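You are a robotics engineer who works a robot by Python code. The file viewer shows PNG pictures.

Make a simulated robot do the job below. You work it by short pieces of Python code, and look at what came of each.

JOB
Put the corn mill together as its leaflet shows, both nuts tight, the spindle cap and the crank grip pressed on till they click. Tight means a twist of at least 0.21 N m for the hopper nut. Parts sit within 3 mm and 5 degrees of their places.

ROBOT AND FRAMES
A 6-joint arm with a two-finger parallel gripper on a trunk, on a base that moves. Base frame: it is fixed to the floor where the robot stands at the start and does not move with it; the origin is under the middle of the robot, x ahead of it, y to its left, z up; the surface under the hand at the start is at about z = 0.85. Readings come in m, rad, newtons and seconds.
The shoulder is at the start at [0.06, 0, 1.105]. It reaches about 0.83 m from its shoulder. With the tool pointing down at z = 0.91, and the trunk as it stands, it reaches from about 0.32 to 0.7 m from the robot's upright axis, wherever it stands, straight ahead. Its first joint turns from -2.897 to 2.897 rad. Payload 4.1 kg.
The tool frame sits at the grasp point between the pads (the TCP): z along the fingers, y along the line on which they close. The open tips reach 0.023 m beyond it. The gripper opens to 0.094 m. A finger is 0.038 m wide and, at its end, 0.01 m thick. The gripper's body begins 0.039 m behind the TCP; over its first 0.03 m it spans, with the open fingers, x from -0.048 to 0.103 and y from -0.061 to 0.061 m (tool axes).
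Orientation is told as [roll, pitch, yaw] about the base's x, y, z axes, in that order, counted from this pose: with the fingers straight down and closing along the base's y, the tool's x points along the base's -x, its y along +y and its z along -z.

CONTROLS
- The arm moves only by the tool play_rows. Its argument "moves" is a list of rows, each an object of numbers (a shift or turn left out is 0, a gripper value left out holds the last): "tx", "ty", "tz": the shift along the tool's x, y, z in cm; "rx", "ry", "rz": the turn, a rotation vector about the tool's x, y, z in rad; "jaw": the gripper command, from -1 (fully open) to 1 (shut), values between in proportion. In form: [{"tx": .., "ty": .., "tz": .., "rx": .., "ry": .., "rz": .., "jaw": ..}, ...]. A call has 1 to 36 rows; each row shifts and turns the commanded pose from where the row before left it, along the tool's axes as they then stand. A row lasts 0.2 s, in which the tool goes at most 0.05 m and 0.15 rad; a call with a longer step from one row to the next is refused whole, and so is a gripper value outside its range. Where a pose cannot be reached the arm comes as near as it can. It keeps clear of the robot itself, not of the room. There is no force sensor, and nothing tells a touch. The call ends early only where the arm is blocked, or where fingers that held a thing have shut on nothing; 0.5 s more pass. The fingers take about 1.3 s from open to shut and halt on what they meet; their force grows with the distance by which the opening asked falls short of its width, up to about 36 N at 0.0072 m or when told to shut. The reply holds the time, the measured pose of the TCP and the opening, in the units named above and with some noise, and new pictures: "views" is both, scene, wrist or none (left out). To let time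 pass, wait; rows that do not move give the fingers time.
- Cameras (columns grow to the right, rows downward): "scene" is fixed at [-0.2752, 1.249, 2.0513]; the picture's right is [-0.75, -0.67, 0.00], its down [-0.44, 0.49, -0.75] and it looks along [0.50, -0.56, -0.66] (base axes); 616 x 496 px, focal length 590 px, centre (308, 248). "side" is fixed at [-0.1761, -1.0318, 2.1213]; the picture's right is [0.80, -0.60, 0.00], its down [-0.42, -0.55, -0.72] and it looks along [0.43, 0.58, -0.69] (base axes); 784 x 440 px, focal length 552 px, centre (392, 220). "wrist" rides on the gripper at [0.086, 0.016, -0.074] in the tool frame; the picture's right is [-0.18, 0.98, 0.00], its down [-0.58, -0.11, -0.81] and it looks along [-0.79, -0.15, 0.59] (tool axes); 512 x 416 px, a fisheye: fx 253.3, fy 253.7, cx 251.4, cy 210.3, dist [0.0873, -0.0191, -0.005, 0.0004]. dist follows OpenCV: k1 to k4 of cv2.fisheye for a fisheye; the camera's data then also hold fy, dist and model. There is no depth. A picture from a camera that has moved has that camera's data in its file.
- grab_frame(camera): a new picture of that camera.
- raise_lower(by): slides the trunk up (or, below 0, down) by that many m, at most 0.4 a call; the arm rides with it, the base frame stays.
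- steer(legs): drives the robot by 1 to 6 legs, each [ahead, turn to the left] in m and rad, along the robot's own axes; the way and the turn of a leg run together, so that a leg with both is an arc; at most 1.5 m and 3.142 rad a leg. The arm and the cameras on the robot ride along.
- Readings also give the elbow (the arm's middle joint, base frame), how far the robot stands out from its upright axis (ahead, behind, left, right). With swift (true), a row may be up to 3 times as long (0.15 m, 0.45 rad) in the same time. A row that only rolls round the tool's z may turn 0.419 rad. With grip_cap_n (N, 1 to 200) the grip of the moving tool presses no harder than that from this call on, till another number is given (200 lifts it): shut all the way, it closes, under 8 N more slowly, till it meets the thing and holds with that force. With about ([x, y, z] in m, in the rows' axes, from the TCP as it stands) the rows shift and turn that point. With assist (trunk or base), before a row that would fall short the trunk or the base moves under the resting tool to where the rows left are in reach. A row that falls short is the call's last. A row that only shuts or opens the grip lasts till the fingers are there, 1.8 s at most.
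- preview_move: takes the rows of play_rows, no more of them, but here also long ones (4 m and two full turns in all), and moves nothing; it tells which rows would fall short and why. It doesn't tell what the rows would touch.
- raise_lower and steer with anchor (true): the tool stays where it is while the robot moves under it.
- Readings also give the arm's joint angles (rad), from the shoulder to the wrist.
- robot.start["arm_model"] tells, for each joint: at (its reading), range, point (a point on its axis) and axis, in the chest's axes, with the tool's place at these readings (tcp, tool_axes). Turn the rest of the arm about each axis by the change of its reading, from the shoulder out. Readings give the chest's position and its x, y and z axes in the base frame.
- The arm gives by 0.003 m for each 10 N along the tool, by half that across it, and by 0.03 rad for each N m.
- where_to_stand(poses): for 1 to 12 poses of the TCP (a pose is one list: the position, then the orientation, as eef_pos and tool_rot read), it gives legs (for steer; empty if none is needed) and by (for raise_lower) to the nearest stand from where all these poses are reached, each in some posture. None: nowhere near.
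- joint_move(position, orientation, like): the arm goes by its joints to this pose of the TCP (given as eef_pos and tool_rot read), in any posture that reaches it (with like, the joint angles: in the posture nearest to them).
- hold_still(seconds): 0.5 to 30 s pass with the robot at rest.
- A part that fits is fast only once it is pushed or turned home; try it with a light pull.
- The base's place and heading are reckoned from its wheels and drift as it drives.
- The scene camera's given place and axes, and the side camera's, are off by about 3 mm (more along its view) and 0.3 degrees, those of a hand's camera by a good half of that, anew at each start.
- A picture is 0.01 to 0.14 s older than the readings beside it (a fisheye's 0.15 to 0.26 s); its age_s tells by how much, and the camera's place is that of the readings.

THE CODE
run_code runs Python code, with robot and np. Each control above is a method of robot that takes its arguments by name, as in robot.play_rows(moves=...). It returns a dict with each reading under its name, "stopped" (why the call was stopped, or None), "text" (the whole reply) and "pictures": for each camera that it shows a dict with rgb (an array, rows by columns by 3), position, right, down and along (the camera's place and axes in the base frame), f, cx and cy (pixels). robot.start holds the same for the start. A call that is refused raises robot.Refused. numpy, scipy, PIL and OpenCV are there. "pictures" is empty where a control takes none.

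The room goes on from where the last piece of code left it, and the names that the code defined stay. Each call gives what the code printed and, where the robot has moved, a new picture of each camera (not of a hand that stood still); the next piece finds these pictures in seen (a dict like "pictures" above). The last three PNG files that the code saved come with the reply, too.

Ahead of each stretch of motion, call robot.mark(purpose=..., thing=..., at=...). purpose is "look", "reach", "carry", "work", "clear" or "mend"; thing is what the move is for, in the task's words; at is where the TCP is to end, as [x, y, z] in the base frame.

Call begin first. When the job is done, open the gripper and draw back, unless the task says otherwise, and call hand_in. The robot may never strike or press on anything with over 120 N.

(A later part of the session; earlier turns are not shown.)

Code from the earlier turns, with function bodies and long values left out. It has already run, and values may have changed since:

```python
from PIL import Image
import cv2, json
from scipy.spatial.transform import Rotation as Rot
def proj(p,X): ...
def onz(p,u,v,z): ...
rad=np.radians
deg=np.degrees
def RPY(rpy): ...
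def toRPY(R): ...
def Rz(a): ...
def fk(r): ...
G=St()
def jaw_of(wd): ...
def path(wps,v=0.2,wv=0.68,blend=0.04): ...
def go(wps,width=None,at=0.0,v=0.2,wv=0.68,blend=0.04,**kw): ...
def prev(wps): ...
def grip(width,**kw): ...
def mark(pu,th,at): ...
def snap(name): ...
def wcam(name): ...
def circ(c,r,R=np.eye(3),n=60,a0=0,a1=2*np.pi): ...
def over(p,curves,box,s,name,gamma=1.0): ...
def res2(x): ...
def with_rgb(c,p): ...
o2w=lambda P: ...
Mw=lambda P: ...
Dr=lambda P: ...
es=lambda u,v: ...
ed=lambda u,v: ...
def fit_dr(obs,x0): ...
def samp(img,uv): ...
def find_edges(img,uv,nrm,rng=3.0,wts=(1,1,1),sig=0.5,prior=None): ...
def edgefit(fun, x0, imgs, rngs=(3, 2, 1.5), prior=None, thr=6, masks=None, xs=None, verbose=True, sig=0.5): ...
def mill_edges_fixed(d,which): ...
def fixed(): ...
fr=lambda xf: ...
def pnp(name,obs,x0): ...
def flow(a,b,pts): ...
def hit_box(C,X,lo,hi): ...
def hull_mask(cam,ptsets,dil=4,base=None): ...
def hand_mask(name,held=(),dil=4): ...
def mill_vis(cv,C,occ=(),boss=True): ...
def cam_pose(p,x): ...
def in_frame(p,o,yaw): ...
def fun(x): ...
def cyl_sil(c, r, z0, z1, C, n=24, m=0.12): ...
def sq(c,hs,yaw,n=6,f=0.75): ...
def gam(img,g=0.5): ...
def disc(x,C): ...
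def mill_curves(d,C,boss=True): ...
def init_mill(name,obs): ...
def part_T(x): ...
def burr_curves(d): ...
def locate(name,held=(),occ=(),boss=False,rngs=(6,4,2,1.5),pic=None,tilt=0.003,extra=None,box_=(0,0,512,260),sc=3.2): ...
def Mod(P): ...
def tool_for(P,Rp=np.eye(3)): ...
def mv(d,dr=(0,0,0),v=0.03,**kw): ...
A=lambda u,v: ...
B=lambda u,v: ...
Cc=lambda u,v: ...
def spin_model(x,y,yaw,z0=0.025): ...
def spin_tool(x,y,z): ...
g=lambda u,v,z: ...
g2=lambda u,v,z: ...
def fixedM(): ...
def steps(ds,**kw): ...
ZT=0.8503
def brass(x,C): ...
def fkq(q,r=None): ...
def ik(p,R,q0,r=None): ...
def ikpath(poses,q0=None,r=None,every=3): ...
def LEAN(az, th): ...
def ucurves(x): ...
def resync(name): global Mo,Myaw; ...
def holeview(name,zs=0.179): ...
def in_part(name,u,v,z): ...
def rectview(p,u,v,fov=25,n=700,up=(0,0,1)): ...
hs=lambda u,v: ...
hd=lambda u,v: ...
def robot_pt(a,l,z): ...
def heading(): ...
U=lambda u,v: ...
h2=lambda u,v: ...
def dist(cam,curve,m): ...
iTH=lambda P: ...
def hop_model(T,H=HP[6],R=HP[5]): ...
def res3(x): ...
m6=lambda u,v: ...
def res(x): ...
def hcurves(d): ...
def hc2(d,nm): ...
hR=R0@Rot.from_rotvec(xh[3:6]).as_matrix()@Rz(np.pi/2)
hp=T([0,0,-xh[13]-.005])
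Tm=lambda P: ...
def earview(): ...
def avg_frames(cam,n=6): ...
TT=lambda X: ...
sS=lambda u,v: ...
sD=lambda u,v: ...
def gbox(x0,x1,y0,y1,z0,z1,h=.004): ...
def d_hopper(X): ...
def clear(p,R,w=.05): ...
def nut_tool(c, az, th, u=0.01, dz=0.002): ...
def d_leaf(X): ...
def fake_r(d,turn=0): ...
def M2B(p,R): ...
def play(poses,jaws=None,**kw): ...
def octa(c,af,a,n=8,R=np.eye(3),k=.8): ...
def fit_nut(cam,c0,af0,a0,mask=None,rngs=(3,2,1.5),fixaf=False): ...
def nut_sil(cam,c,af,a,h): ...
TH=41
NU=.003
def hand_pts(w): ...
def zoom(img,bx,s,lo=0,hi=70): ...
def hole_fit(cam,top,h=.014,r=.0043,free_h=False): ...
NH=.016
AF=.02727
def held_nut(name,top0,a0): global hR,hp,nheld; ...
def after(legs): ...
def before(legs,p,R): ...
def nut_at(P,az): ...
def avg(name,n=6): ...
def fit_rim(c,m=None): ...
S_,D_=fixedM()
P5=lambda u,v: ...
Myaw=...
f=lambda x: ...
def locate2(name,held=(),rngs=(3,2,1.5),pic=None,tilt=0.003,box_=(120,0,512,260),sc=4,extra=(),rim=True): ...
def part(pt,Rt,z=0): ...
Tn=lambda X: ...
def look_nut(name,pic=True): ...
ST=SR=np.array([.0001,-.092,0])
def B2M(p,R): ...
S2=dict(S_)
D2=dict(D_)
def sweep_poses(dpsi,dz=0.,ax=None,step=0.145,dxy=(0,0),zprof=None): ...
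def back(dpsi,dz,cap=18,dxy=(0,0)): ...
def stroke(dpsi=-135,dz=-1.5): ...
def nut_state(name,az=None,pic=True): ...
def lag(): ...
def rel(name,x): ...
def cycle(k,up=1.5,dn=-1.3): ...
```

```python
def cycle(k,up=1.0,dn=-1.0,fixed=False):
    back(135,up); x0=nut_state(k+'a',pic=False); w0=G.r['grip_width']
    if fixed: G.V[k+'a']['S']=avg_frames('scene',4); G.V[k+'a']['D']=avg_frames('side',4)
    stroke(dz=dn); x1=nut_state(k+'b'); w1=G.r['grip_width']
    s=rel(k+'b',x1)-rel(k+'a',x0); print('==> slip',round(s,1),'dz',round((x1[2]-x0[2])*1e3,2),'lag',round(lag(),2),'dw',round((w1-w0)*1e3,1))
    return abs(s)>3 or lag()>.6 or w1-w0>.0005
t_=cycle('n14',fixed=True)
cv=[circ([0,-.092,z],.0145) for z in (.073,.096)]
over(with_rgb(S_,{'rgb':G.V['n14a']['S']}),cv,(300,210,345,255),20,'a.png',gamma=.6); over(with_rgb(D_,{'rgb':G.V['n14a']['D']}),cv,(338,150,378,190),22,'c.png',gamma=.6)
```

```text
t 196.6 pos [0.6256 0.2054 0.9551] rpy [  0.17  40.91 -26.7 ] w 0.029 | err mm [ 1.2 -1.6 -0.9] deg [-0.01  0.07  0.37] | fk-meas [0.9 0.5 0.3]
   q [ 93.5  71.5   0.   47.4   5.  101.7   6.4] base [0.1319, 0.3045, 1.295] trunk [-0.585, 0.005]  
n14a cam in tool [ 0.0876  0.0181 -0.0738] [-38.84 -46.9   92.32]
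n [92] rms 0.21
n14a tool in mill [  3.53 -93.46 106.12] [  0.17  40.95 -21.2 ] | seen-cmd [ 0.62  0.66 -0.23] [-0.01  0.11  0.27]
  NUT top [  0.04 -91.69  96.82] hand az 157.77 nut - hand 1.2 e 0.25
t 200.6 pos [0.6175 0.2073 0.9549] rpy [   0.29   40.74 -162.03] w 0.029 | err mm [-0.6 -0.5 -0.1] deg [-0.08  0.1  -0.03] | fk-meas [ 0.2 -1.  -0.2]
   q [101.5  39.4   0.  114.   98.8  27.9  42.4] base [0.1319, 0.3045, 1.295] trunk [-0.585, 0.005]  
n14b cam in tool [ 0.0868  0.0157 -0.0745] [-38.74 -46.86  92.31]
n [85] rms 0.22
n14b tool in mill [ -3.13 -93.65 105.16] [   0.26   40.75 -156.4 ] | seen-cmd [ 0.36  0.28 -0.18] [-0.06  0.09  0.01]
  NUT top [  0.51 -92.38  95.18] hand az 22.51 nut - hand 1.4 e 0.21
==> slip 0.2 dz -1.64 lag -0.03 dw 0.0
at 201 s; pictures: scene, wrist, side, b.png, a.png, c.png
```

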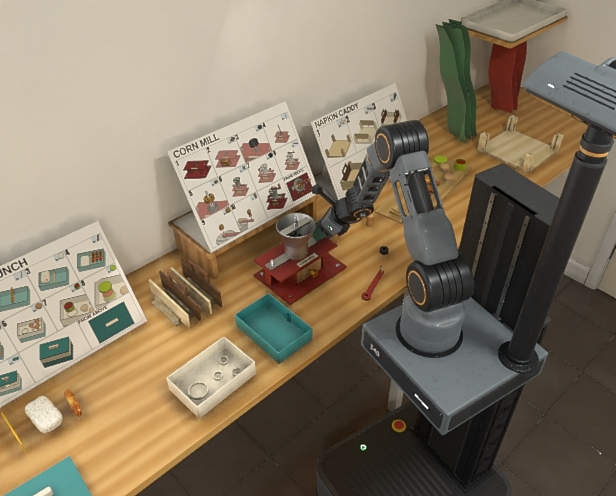

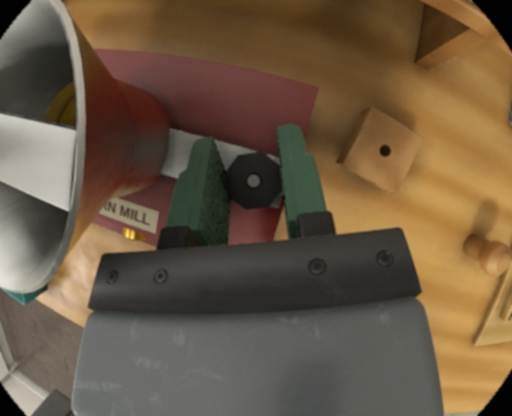

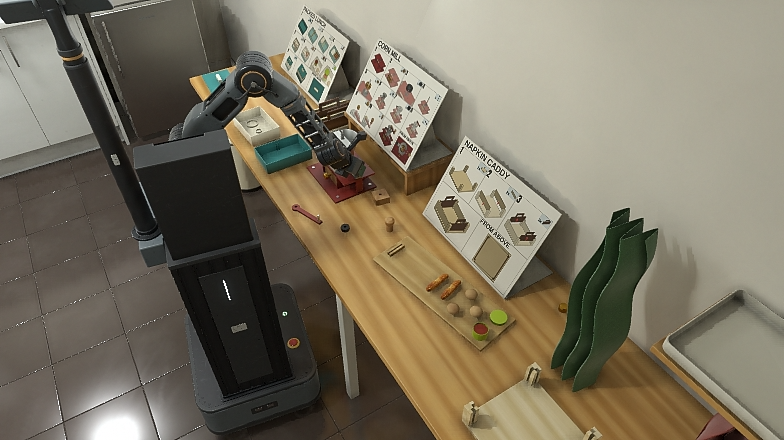

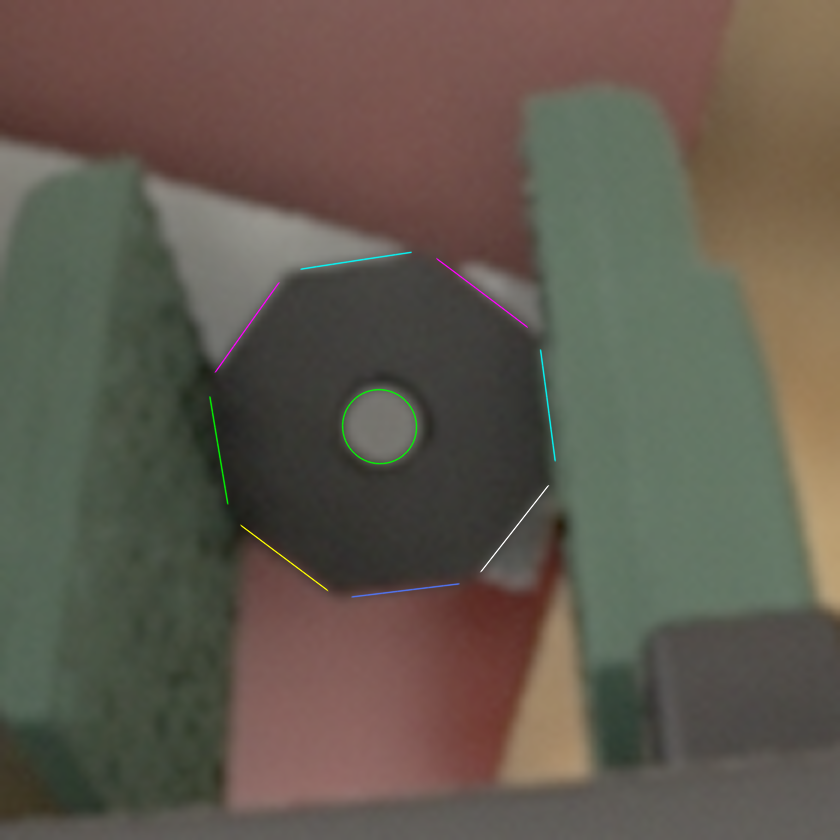

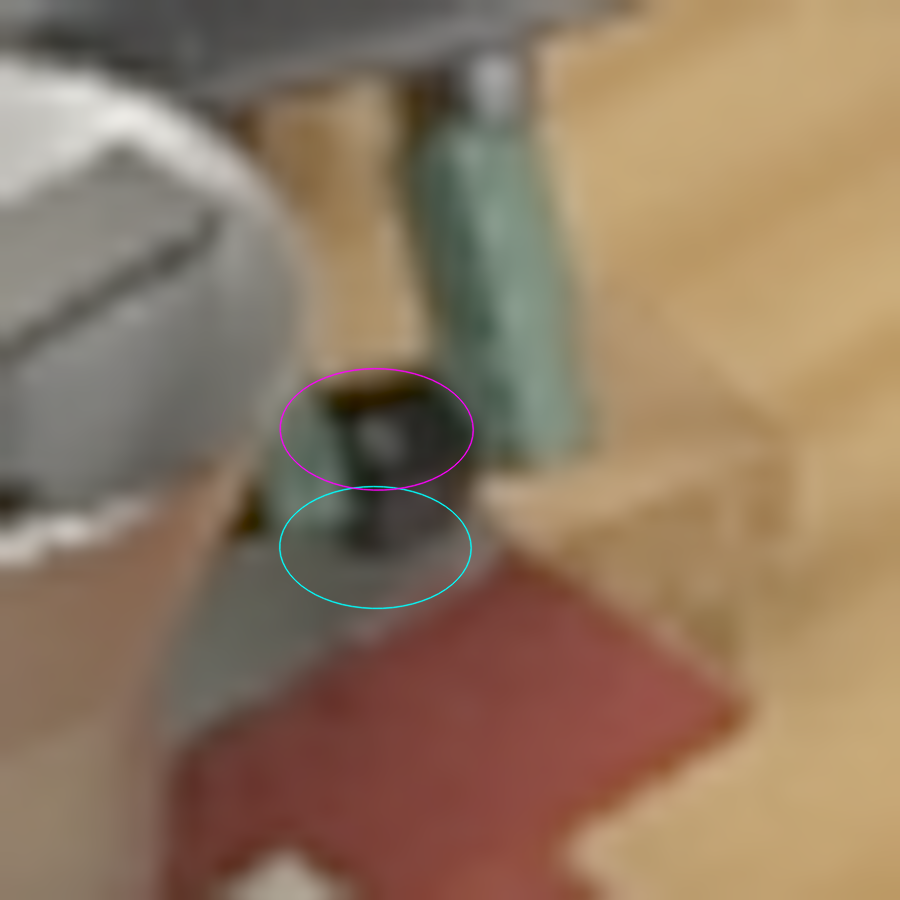

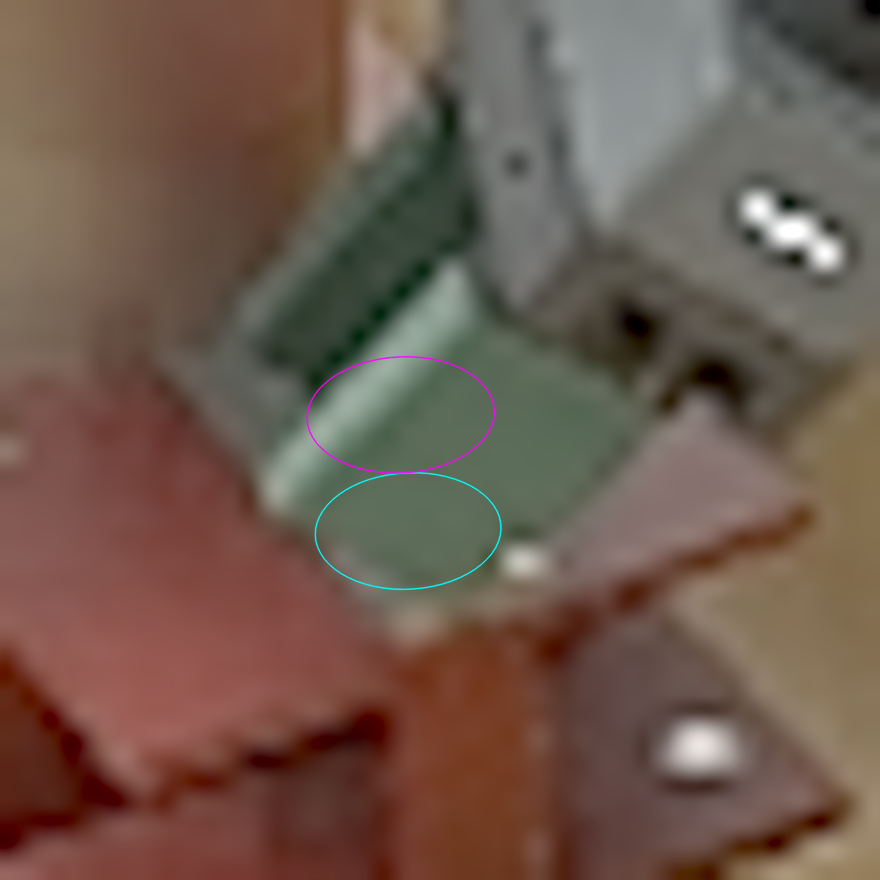

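```python
def cycle(k,up=4.2,pre=2.7,dn=1.5,fixed=False,cap=18):
    back(135,up,cap=cap); x0=nut_state(k+'a',pic=False); w0=G.r['grip_width']
    if fixed: G.V[k+'a']['S']=avg_frames('scene',4); G.V[k+'a']['D']=avg_frames('side',4)
    play(sweep_poses(-135,-(pre+dn),zprof=lambda s:(pre*min(1,s*11)+dn*s)/(pre+dn))); x1=nut_state(k+'b'); w1=G.r['grip_width']
    s=rel(k+'b',x1)-rel(k+'a',x0); print('==> slip',round(s,1),'dz',round((x1[2]-x0[2])*1e3,2),'lag',round(lag(),2),'dw',round((w1-w0)*1e3,1))
    return abs(s)>3 or lag()>.6 or w1-w0>.0005
po=sweep_poses(135,4.2); print(clear(*B2M(*po[-1]),w=.042))
t_=cycle('n15',fixed=True)
```

```text
{'f': (16, 67), 'body': (6, 49), 'blk': (61, 37), 'cam': (34, 95), 'cyl': (46, 20)}
t 206.3 pos [0.6254 0.2064 0.9588] rpy [  0.46  41.08 -26.81] w 0.029 | err mm [ 1.  -0.6 -0.4] deg [0.26 0.13 0.07] | fk-meas [ 0.3 -0.7 -0.4]
   q [ 93.6  71.    0.   47.9   5.2 101.8   6.4] base [0.1319, 0.3044, 1.295] trunk [-0.585, 0.005]  
n15a cam in tool [ 0.0871  0.0153 -0.0732] [-38.82 -46.86  92.23]
n [91] rms 0.24
n15a tool in mill [  2.68 -93.33 108.5 ] [  0.48  41.13 -21.28] | seen-cmd [-0.23  0.79 -1.04] [ 0.28  0.19 -0.02]
  NUT top [ -0.17 -91.99  95.88] hand az 157.48 nut - hand -0.4 e 0.25
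t 210.3 pos [0.6189 0.2068 0.9571] rpy [   0.52   40.91 -161.4 ] w 0.0289 | err mm [ 0.8 -1.   2.1] deg [-0.19 -0.12  0.45] | fk-meas [-0.6 -0.3  0.8]
   q [101.6  39.1   0.  114.   98.4  28.2  42.5] base [0.1319, 0.3045, 1.295] trunk [-0.585, 0.005]  
n15b cam in tool [ 0.085   0.0152 -0.0752] [-38.73 -46.74  92.51]
n [89] rms 0.21
n15b tool in mill [ -2.51 -93.34 107.52] [   0.49   40.92 -155.54] | seen-cmd [0.98 0.59 2.18] [-0.15 -0.14  0.71]
  NUT top [  0.45 -92.27  94.35] hand az 23.21 nut - hand 1.2 e 0.18
==> slip 1.5 dz -1.53 lag 0.45 dw -0.1
at 210 s; pictures: scene, wrist, side, b.png
```

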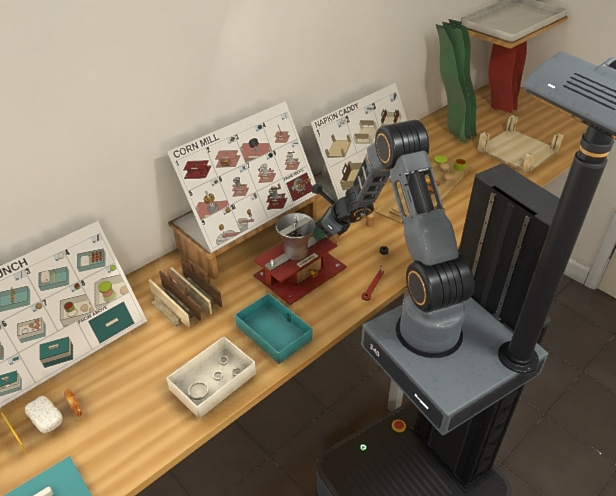

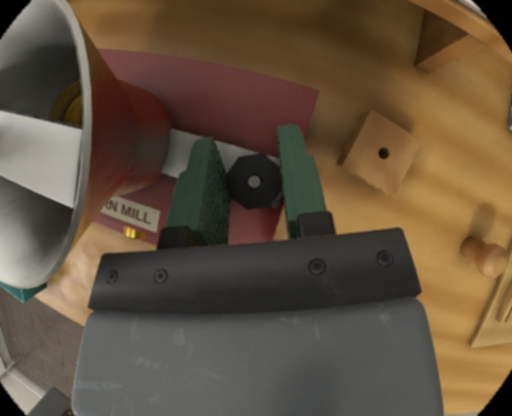

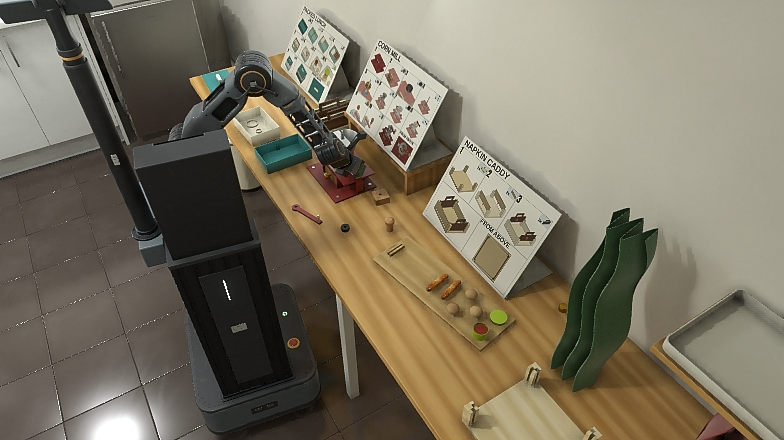

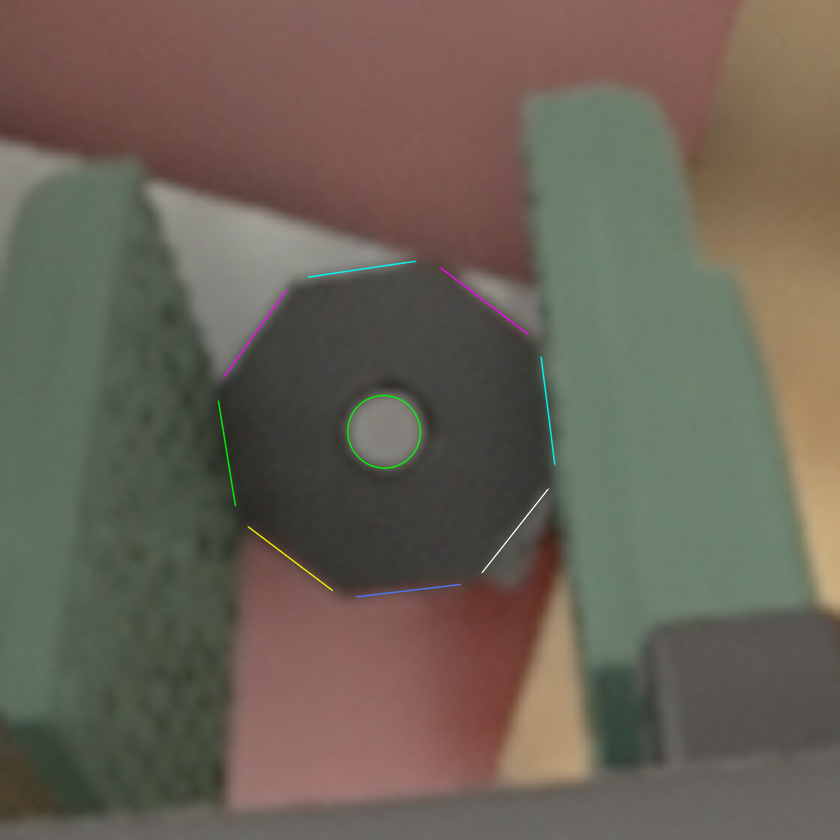

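```python
import io,contextlib
def quiet(f,*a,keep=('NUT','==>','STOP','reach'),**k):
    b=io.StringIO()
    try:
        with contextlib.redirect_stdout(b): o=f(*a,**k)
    except Exception:
        print(b.getvalue()); raise
    print('\n'.join(l for l in b.getvalue().split('\n') if any(s in l for s in keep))); return o
for i in range(16,20):
    if quiet(cycle,'n%d'%i,up=2.2,pre=1.6,dn=.6,fixed=True,keep=('NUT','==>','STOP','tool in')): break
```

```text
n16a tool in mill [  3.28 -93.39 107.24] [  0.14  41.08 -21.36] | seen-cmd [ 0.37  0.73 -0.31] [0.02 0.24 0.12]
  NUT top [  0.1  -91.76  95.98] hand az 157.62 nut - hand 1.1 e 0.26
n16b tool in mill [ -2.71 -93.64 106.18] [   0.02   40.92 -155.28] | seen-cmd [0.78 0.29 0.84] [0.17 0.   1.29]
  NUT top [  0.44 -92.23  93.69] hand az 23.79 nut - hand 1.8 e 0.21
==> slip 0.7 dz -2.29 lag 0.35 dw 0.0
n17a tool in mill [  3.29 -93.4  107.12] [  0.16  40.91 -21.22] | seen-cmd [ 0.38  0.73 -0.43] [-0.03  0.07  0.25]
  NUT top [ -0.17 -91.69  95.79] hand az 157.75 nut - hand 1.5 e 0.3
n17b tool in mill [ -3.18 -93.64 106.06] [   0.34   41.11 -155.09] | seen-cmd [0.31 0.29 0.72] [ 0.03 -0.27  1.26]
  NUT top [  0.42 -92.27  93.78] hand az 23.76 nut - hand 2.2 e 0.2
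==> slip 0.7 dz -2.01 lag 0.27 dw -0.1
n18a tool in mill [  2.66 -93.21 106.02] [  0.24  40.88 -21.15] | seen-cmd [-0.25  0.92 -1.52] [0.02 0.03 0.27]
  NUT top [ -0.13 -91.87  94.6 ] hand az 157.77 nut - hand 0.8 e 0.26
n18b tool in mill [ -2.55 -93.37 105.29] [   0.24   41.   -155.43] | seen-cmd [ 0.94  0.56 -0.06] [ 0.05 -0.14  0.98]
  NUT top [  0.54 -92.39  93.75] hand az 23.48 nut - hand 0.4 e 0.25
==> slip -0.4 dz -0.86 lag 0.06 dw -0.1
n19a tool in mill [  2.92 -93.26 106.22] [  0.2   41.21 -21.31] | seen-cmd [ 0.01  0.87 -1.32] [0.11 0.34 0.14]
  NUT top [  0.07 -91.96  94.49] hand az 157.64 nut - hand 0.5 e 0.21
n19b tool in mill [ -3.01 -93.66 103.91] [  -0.02   40.81 -155.03] | seen-cmd [ 0.48  0.27 -1.43] [0.16 0.11 1.55]
  NUT top [  0.59 -92.48  93.5 ] hand az 24.05 nut - hand 4.8 e 0.27
==> slip 4.3 dz -0.99 lag 0.5 dw -0.2
at 249 s; pictures: scene, wrist, side, b.png
```

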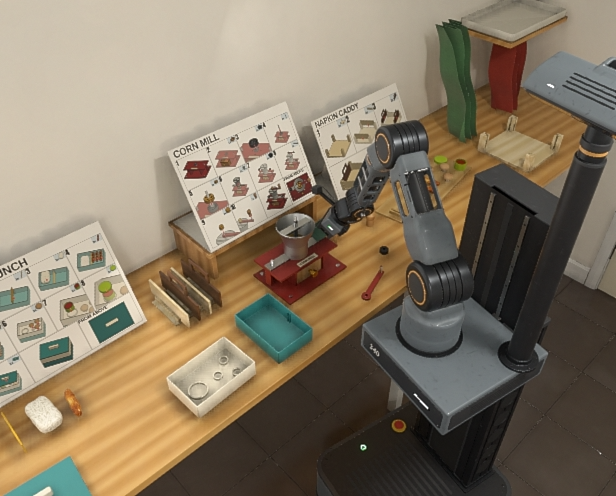

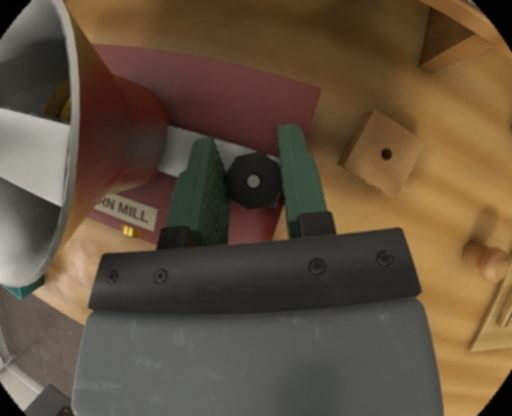

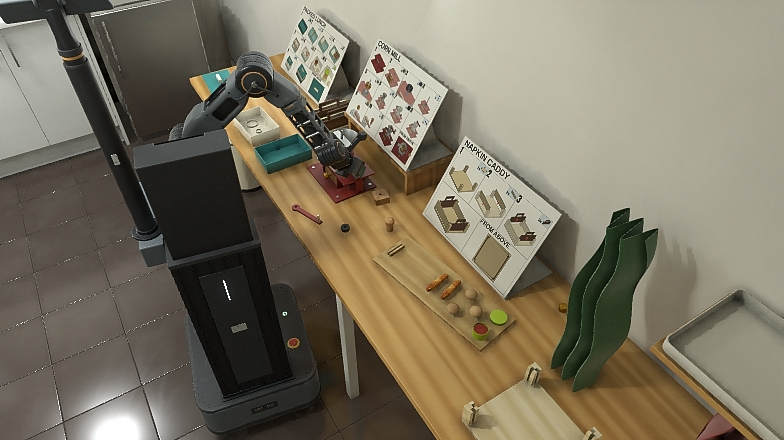

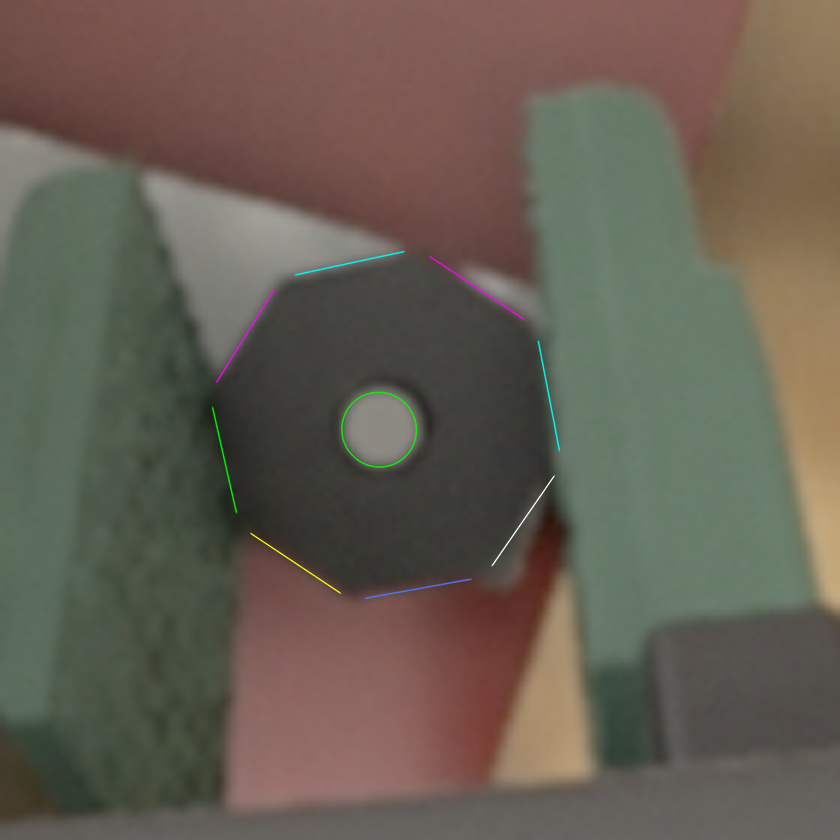

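```python
ks=['n14a','n15a','n17a','n19a']; bx=(308,223,332,247)
Image.fromarray(np.hstack([zoom(G.V[k]['S'],bx,18,0,130) for k in ks])).save('a.png')
for k in ['n14a','n15a','n16a','n17a','n18a','n19a']: print(k,G.V[k]['S'][226:242,319].astype(int).mean(1).round(0))
for k in ['n10','n12','n13b','n14b','n15b','n16b','n17b','n18b','n19b','n11','n13a','n14a','n15a','n16a','n17a','n18a','n19a']:
    c=G.V[k]['mcam']; u,v=proj(c,np.array([.0003,-.0922,.092])); print(k,cv2.getRectSubPix(np.float32(c['rgb']),(5,5),(u-.5,v-.5)).mean().round(1),G.V[k]['r']['grip_width'],G.V[k]['age_s'])
```

```text
n14a [100.  98.  52.  12.  11.  31.  35.  16.  18.  25.  23.  24.  40.  42.  51.  44.]
n15a [100.  98.  60.  17.  10.  34.  42.  17.  20.  26.  26.  25.  39.  46.  56.  44.]
n16a [101.  99.  62.  16.   9.  27.  41.  17.  16.  26.  26.  24.  40.  48.  50.  45.]
n17a [102.  99.  62.  17.  10.  29.  43.  16.  13.  30.  29.  27.  35.  46.  42.  38.]
n18a [102.  98.  63.  16.   9.  31.  54.  21.  12.  21.  21.  20.  34.  46.  44.  40.]
n19a [100.  96.  70.  20.   9.  31.  57.  21.  10.  20.  20.  20.  32.  46.  48.  39.]
n10 57.9 0.0286 0.193
n12 66.4 0.0291 0.178
n13b 71.5 0.0289 0.18
n14b 68.1 0.029 0.164
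n15b 81.0 0.0289 0.183
n16b 82.8 0.029 0.185
n17b 97.0 0.0289 0.187
n18b 85.0 0.0289 0.189
n19b 89.3 0.0287 0.191
n11 48.0 0.0291 0.174
n13a 56.4 0.0289 0.176
n14a 55.4 0.029 0.178
n15a 60.2 0.029 0.179
n16a 60.0 0.029 0.181
n17a 65.8 0.029 0.182
n18a 65.7 0.029 0.184
n19a 70.1 0.0289 0.187
at 249 s; pictures: a.png
```

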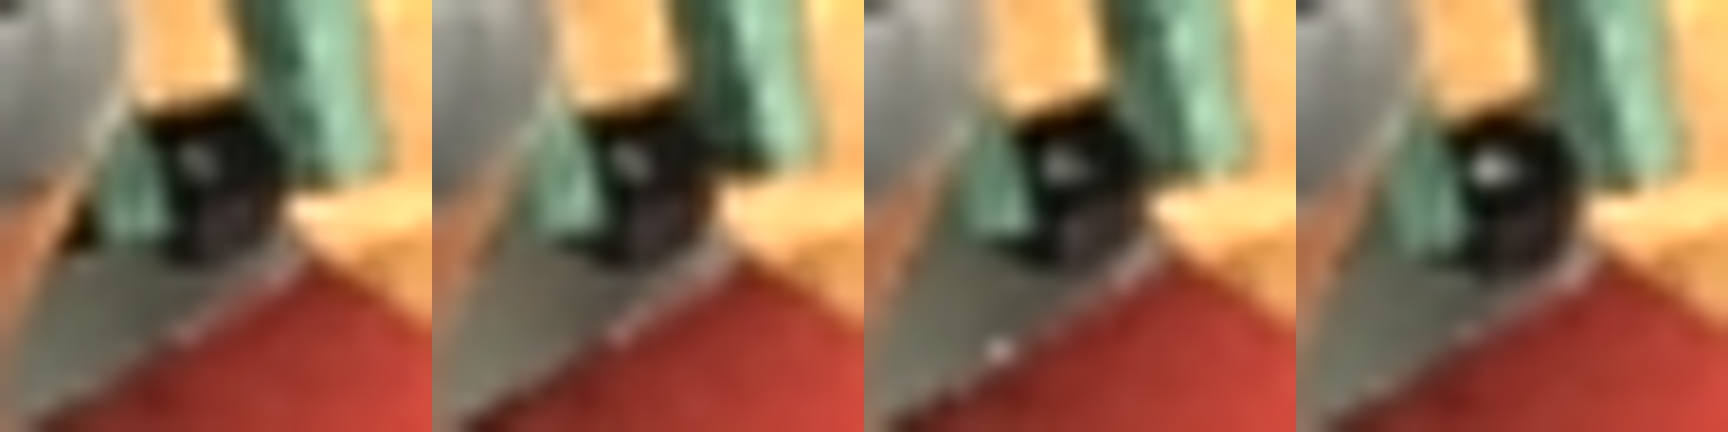

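```python
def cycle(k,up=1.,pre=.5,dn=.5,fixed=True,cap=24,bk=135,fw=135):
    back(bk,up,cap=cap); x0=nut_state(k+'a',pic=False); w0=G.r['grip_width']; l0=lag()
    if fixed: G.V[k+'a']['S']=avg_frames('scene',4); G.V[k+'a']['D']=avg_frames('side',4)
    play(sweep_poses(-fw,-(pre+dn),zprof=lambda s:(pre*min(1,s*11)+dn*s)/(pre+dn))); x1=nut_state(k+'b'); w1=G.r['grip_width']
    s=(rel(k+'b',x1)-rel(k+'a',x0)+22.5)%45-22.5; print('==> slip',round(s,1),'dz',round((x1[2]-x0[2])*1e3,2),'lag',round(l0,2),round(lag(),2),'dw',round((w1-w0)*1e3,1))
    return abs(s)>3 or lag()>.7 or w1-w0>.0005
t_=cycle('n20',up=2.2,pre=.5,dn=.5,bk=127,fw=127)
```

```text
t 254.1 pos [0.6249 0.2064 0.9544] rpy [  0.34  40.85 -34.55] w 0.0287 | err mm [ 0.7 -0.2 -2.8] deg [ 0.07 -0.05  0.41] | fk-meas [-0.2 -0.2  0.4]
   q [95.  70.3  0.  49.9  9.2 99.7 11.8] base [0.1319, 0.3045, 1.295] trunk [-0.585, 0.005]  
n20a cam in tool [ 0.0873  0.0167 -0.0746] [-38.87 -46.87  92.25]
n [89] rms 0.24
n20a tool in mill [  2.46 -93.39 105.68] [  0.32  40.9  -28.88] | seen-cmd [-0.22  1.16 -1.87] [0.08 0.01 0.48]
  NUT top [  0.17 -91.8   94.16] hand az 149.98 nut - hand 13.3 e 0.2
t 257.8 pos [0.6169 0.2073 0.9536] rpy [   0.11   40.45 -161.4 ] w 0.029 | err mm [-1.2 -0.5 -2.6] deg [-0.04  0.41  0.71] | fk-meas [ 0.4 -1.6  1. ]
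   q [101.7  39.5   0.  113.8  97.5  28.1  43.1] base [0.1319, 0.3045, 1.295] trunk [-0.585, 0.005]  
n20b cam in tool [ 0.0863  0.0151 -0.0751] [-38.89 -46.8   92.55]
n [93] rms 0.23
n20b tool in mill [ -3.68 -93.88 104.03] [   0.09   40.47 -155.36] | seen-cmd [-0.19  0.05 -2.52] [-0.06  0.39  1.16]
  NUT top [  0.41 -92.18  92.45] hand az 23.66 nut - hand -4.3 e 0.25
==> slip -17.5 dz -1.71 lag 0.41 0.71 dw 0.3
at 258 s; pictures: scene, wrist, side, b.png
```

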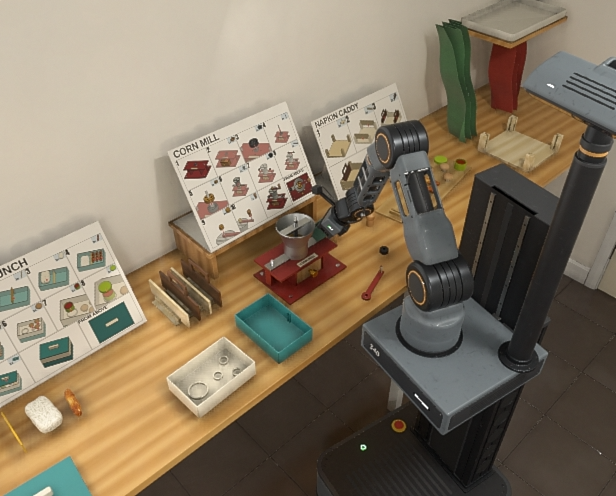

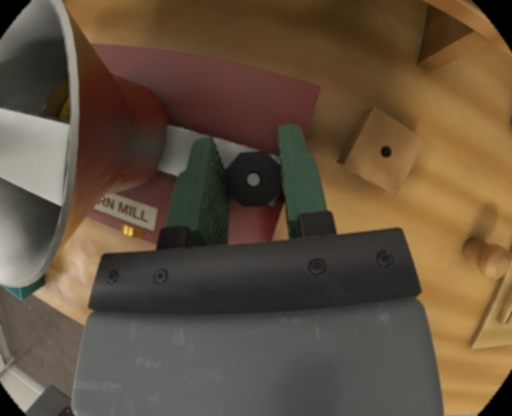

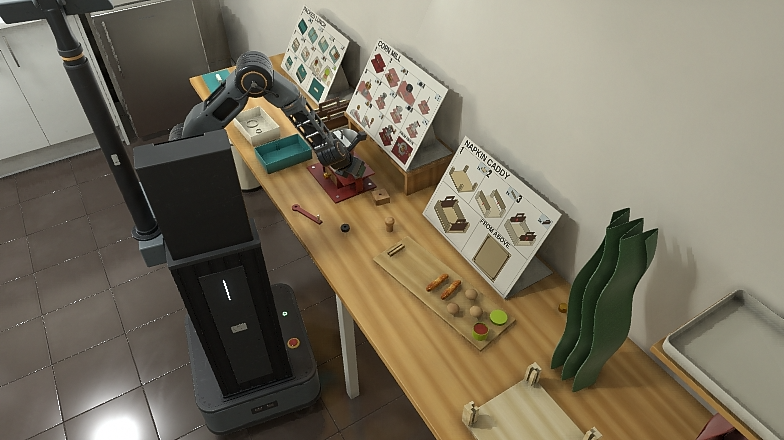

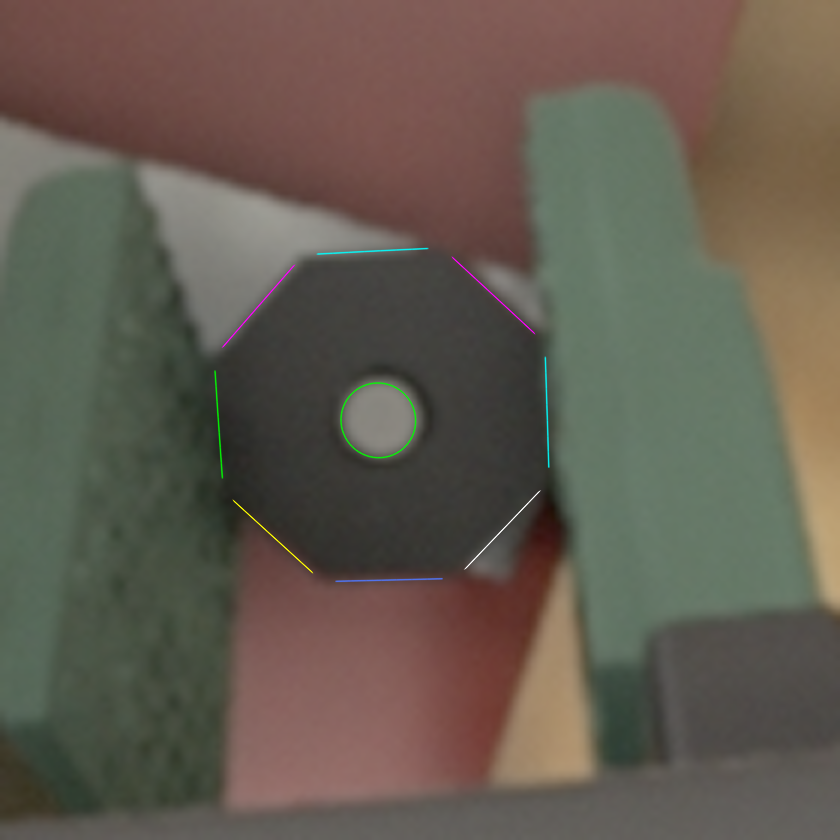

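```python
back(35,0.5,cap=200); x0=nut_state('n21a',pic=False)
po=sweep_poses(-35,-1.5,step=.09); play(po+[po[-1]]); x1=nut_state('n21b')
print('nut angle',deg(x0[3])%45,deg(x1[3])%45)
```

```text
t 260.9 pos [0.6206 0.2053 0.9542] rpy [   0.17   40.68 -127.02] w 0.0285 | err mm [ 1.4 -0.8 -2.5] deg [-0.11  0.14  0.05] | fk-meas [-0.4 -0.8  0.5]
   q [105.4  46.6   0.   98.4  59.6  48.7  49.1] base [0.1319, 0.3045, 1.295] trunk [-0.585, 0.005]  
n21a cam in tool [ 0.0862  0.0137 -0.0749] [-38.88 -46.88  92.31]
n [99] rms 0.19
n21a tool in mill [ -0.92 -94.29 103.79] [   0.14   40.69 -121.34] | seen-cmd [ 1.28  1.28 -3.25] [-0.1   0.14  0.14]
  NUT top [  0.82 -92.23  93.4 ] hand az 57.64 nut - hand 6.2 e 0.25
t 263.1 pos [0.6183 0.2068 0.9536] rpy [   0.34   40.79 -161.06] w 0.0286 | err mm [ 0.2 -1.  -1.6] deg [-0.1   0.03  0.9 ] | fk-meas [0.7 0.2 0.8]
   q [101.5  39.7   0.  113.6  98.2  28.3  42.3] base [0.1319, 0.3045, 1.295] trunk [-0.585, 0.005]  
n21b cam in tool [ 0.0864  0.0142 -0.0742] [-38.89 -46.54  92.46]
n [91] rms 0.21
n21b tool in mill [ -1.69 -93.02 104.01] [   0.33   40.82 -155.18] | seen-cmd [ 1.8   0.91 -1.54] [-0.08 -0.    1.17]
  NUT top [  0.63 -92.49  93.54] hand az 23.67 nut - hand -15.4 e 0.24
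nut angle 18.792113671206714 8.257587821887897
at 263 s; pictures: scene, wrist, side, b.png
```

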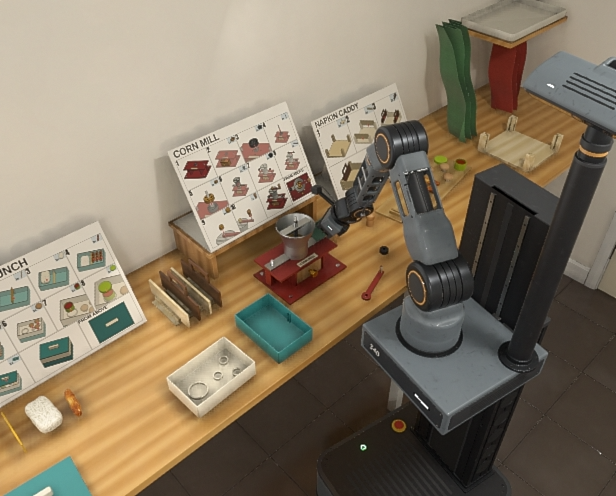

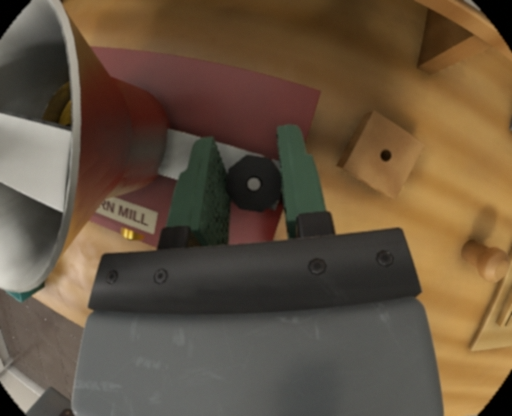

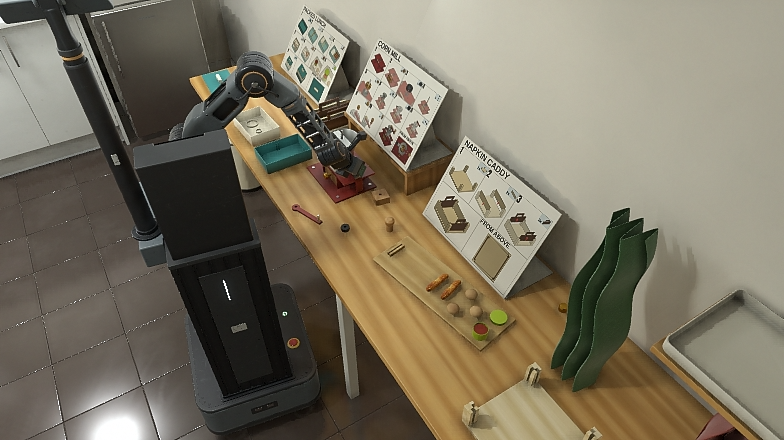

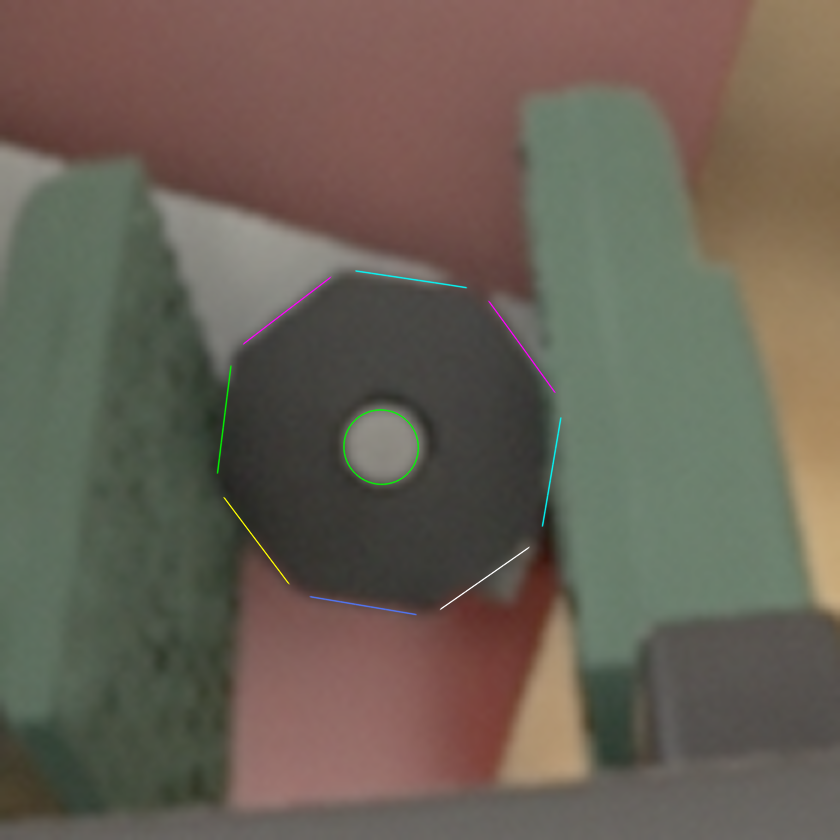

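```python
obs=[]
for k,(u,v) in (('n5',(398/3.2,481/3.2)),): print(onz(G.V[k]['mcam'],u,v,.016))
NAm=onz(G.V['n5']['mcam'],398/3.2,481/3.2,.016); NA=Mod(NAm); NA[2]=ZT
out=G.p-G.R[:,2]*.05
mark('clear','hopper nut',out)
grip(.048); x=nut_state('n22',pic=False)
pA,RA=nut_tool(NA,5,TH,u=NU,dz=.0015)
wps=[(out,None,.1),(pA+[0,0.01,.075],RA,.18),(pA+[0,0,.03],RA,.1)]
prev(wps+[(pA,RA)]); ikpath(path(wps+[(pA,RA)]))
```

```text
[-0.1322 -0.2468  0.016 ]
t 263.9 pos [0.6187 0.2054 0.9524] rpy [   0.34   40.97 -161.92] w 0.0479 | err mm [ 0.6 -2.4 -2.8] deg [-0.05 -0.14  0.04] | fk-meas [ 0.1 -0.3  2.3]
   q [101.6  39.6   0.  113.8  99.1  28.1  42. ] base [0.1319, 0.3044, 1.295] trunk [-0.585, 0.005]  
n22 cam in tool [ 0.0863  0.0143 -0.0756] [-38.88 -46.82  92.3 ]
n [65] rms 0.26
n22 tool in mill [ -2.88 -95.61 110.3 ] [   0.35   40.97 -156.44] | seen-cmd [ 0.61 -1.68  4.76] [-0.03 -0.15 -0.09]
  NUT top [ -1.19 -92.16  99.79] hand az 22.41 nut - hand -14.3 e 0.36
every row is in reach
0 [0.615 0.207 0.959] [102.  39.   0. 115.  99.  28.  42.] 0.0
3 [0.578 0.188 0.988] [106.  32.   0. 121.  93.  30.  45.] 0.0
6 [0.511 0.119 0.969] [120.  33.   0. 125.  95.  33.  36.] 0.0
9 [0.471 0.073 0.933] [129.  39.   0. 123.  98.  35.  28.] 0.0
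12 [0.471 0.068 0.882] [129.  49.   0. 118. 104.  36.  19.] 0.0
at 264 s; pictures: scene, wrist, side
```

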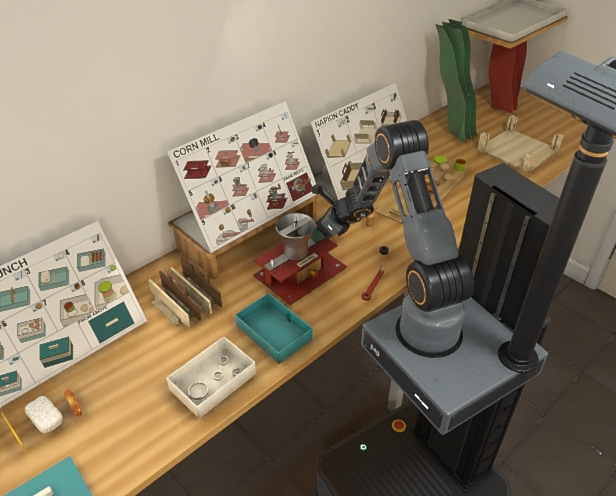

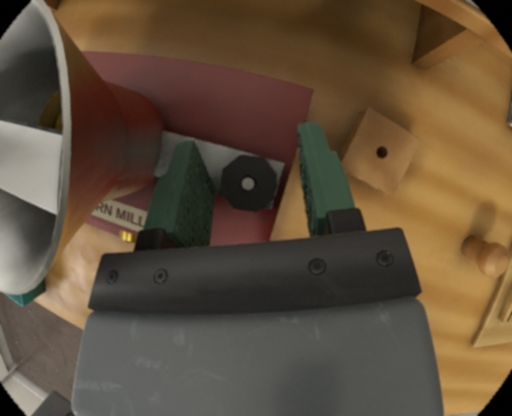

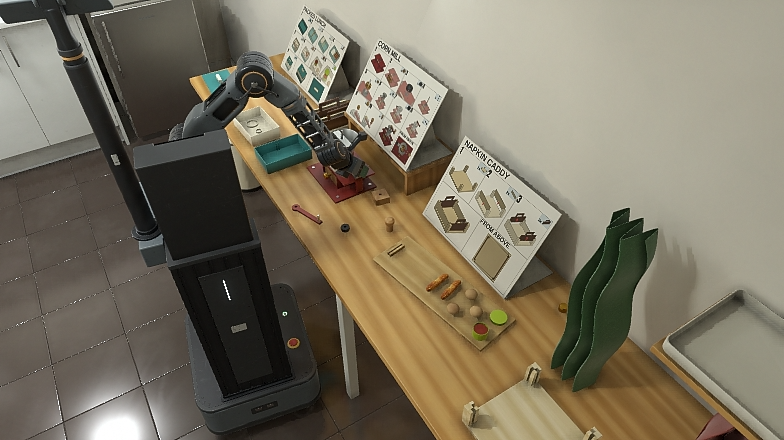

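```python
locate2('n22',nheld,rngs=(7,5,3,2,1.5))
go(wps[:1],blend=.02)
snap('n23')
mark('reach','hopper nut',pA)
go(wps[1:],blend=.03)
snap('a1'); c=wcam('a1'); x,cv=fit_nut(c,NA+[0,0,NH],.0275,0,mask=hand_mask('a1',dil=1),rngs=(7,5,3,2,1.5)); print(NA)
over(c,cv,(170,100,350,250),6,'a.png',gamma=.6)
S2['rgb']=avg_frames('scene'); D2['rgb']=avg_frames('side')
Image.fromarray(np.hstack([zoom(S2['rgb'],(304,219,334,249),24,0,130),zoom(S2['rgb'],(369,235,399,265),24,0,130)])).save('b.png')
Image.fromarray(np.hstack([zoom(D2['rgb'],(342,156,372,186),24,0,170),zoom(D2['rgb'],(330,213,360,243),24,0,170)])).save('c.png')
```

```text
n [76] rms 0.21
n22 tool in mill [ -1.13 -95.97 104.08] [   0.33   40.97 -156.43] | seen-cmd [ 2.36 -2.04 -1.47] [-0.02 -0.14 -0.07]
t 265.1 pos [0.5871 0.1968 0.9911] rpy [   0.4    40.74 -161.75] w 0.0485 | err mm [ 0.2 -1.1 -1.9] deg [-0.16  0.07  0.18] | fk-meas [ 0.2  0.2 -0.7]
   q [104.9  31.5   0.  119.9  92.   29.4  46.5] base [0.1319, 0.3045, 1.295] trunk [-0.585, 0.005]  
n23 cam in tool [ 0.0857  0.0156 -0.0733] [-38.7  -46.76  92.3 ]
t 267.3 pos [0.4725 0.0656 0.9088] rpy [   0.11   41.42 -174.75] w 0.0485 | err mm [ 1.2 -2.3 -2.8] deg [-0.05 -0.43  0.17] | fk-meas [-0.1  0.8 -0.3]
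   q [129.3  44.    0.  120.  100.4  35.8  24.2] base [0.1319, 0.3045, 1.295] trunk [-0.585, 0.005]  
a1 cam in tool [ 0.0855  0.0148 -0.0738] [-38.85 -46.8   92.28]
n [64] rms 0.12
nut [475.35  69.13  28.15] -10.55 sd [0.02 0.02 0.03 4.1 ]
[0.4751 0.0683 0.8503]
at 267 s; pictures: scene, wrist, side, a.png, b.png, c.png
```

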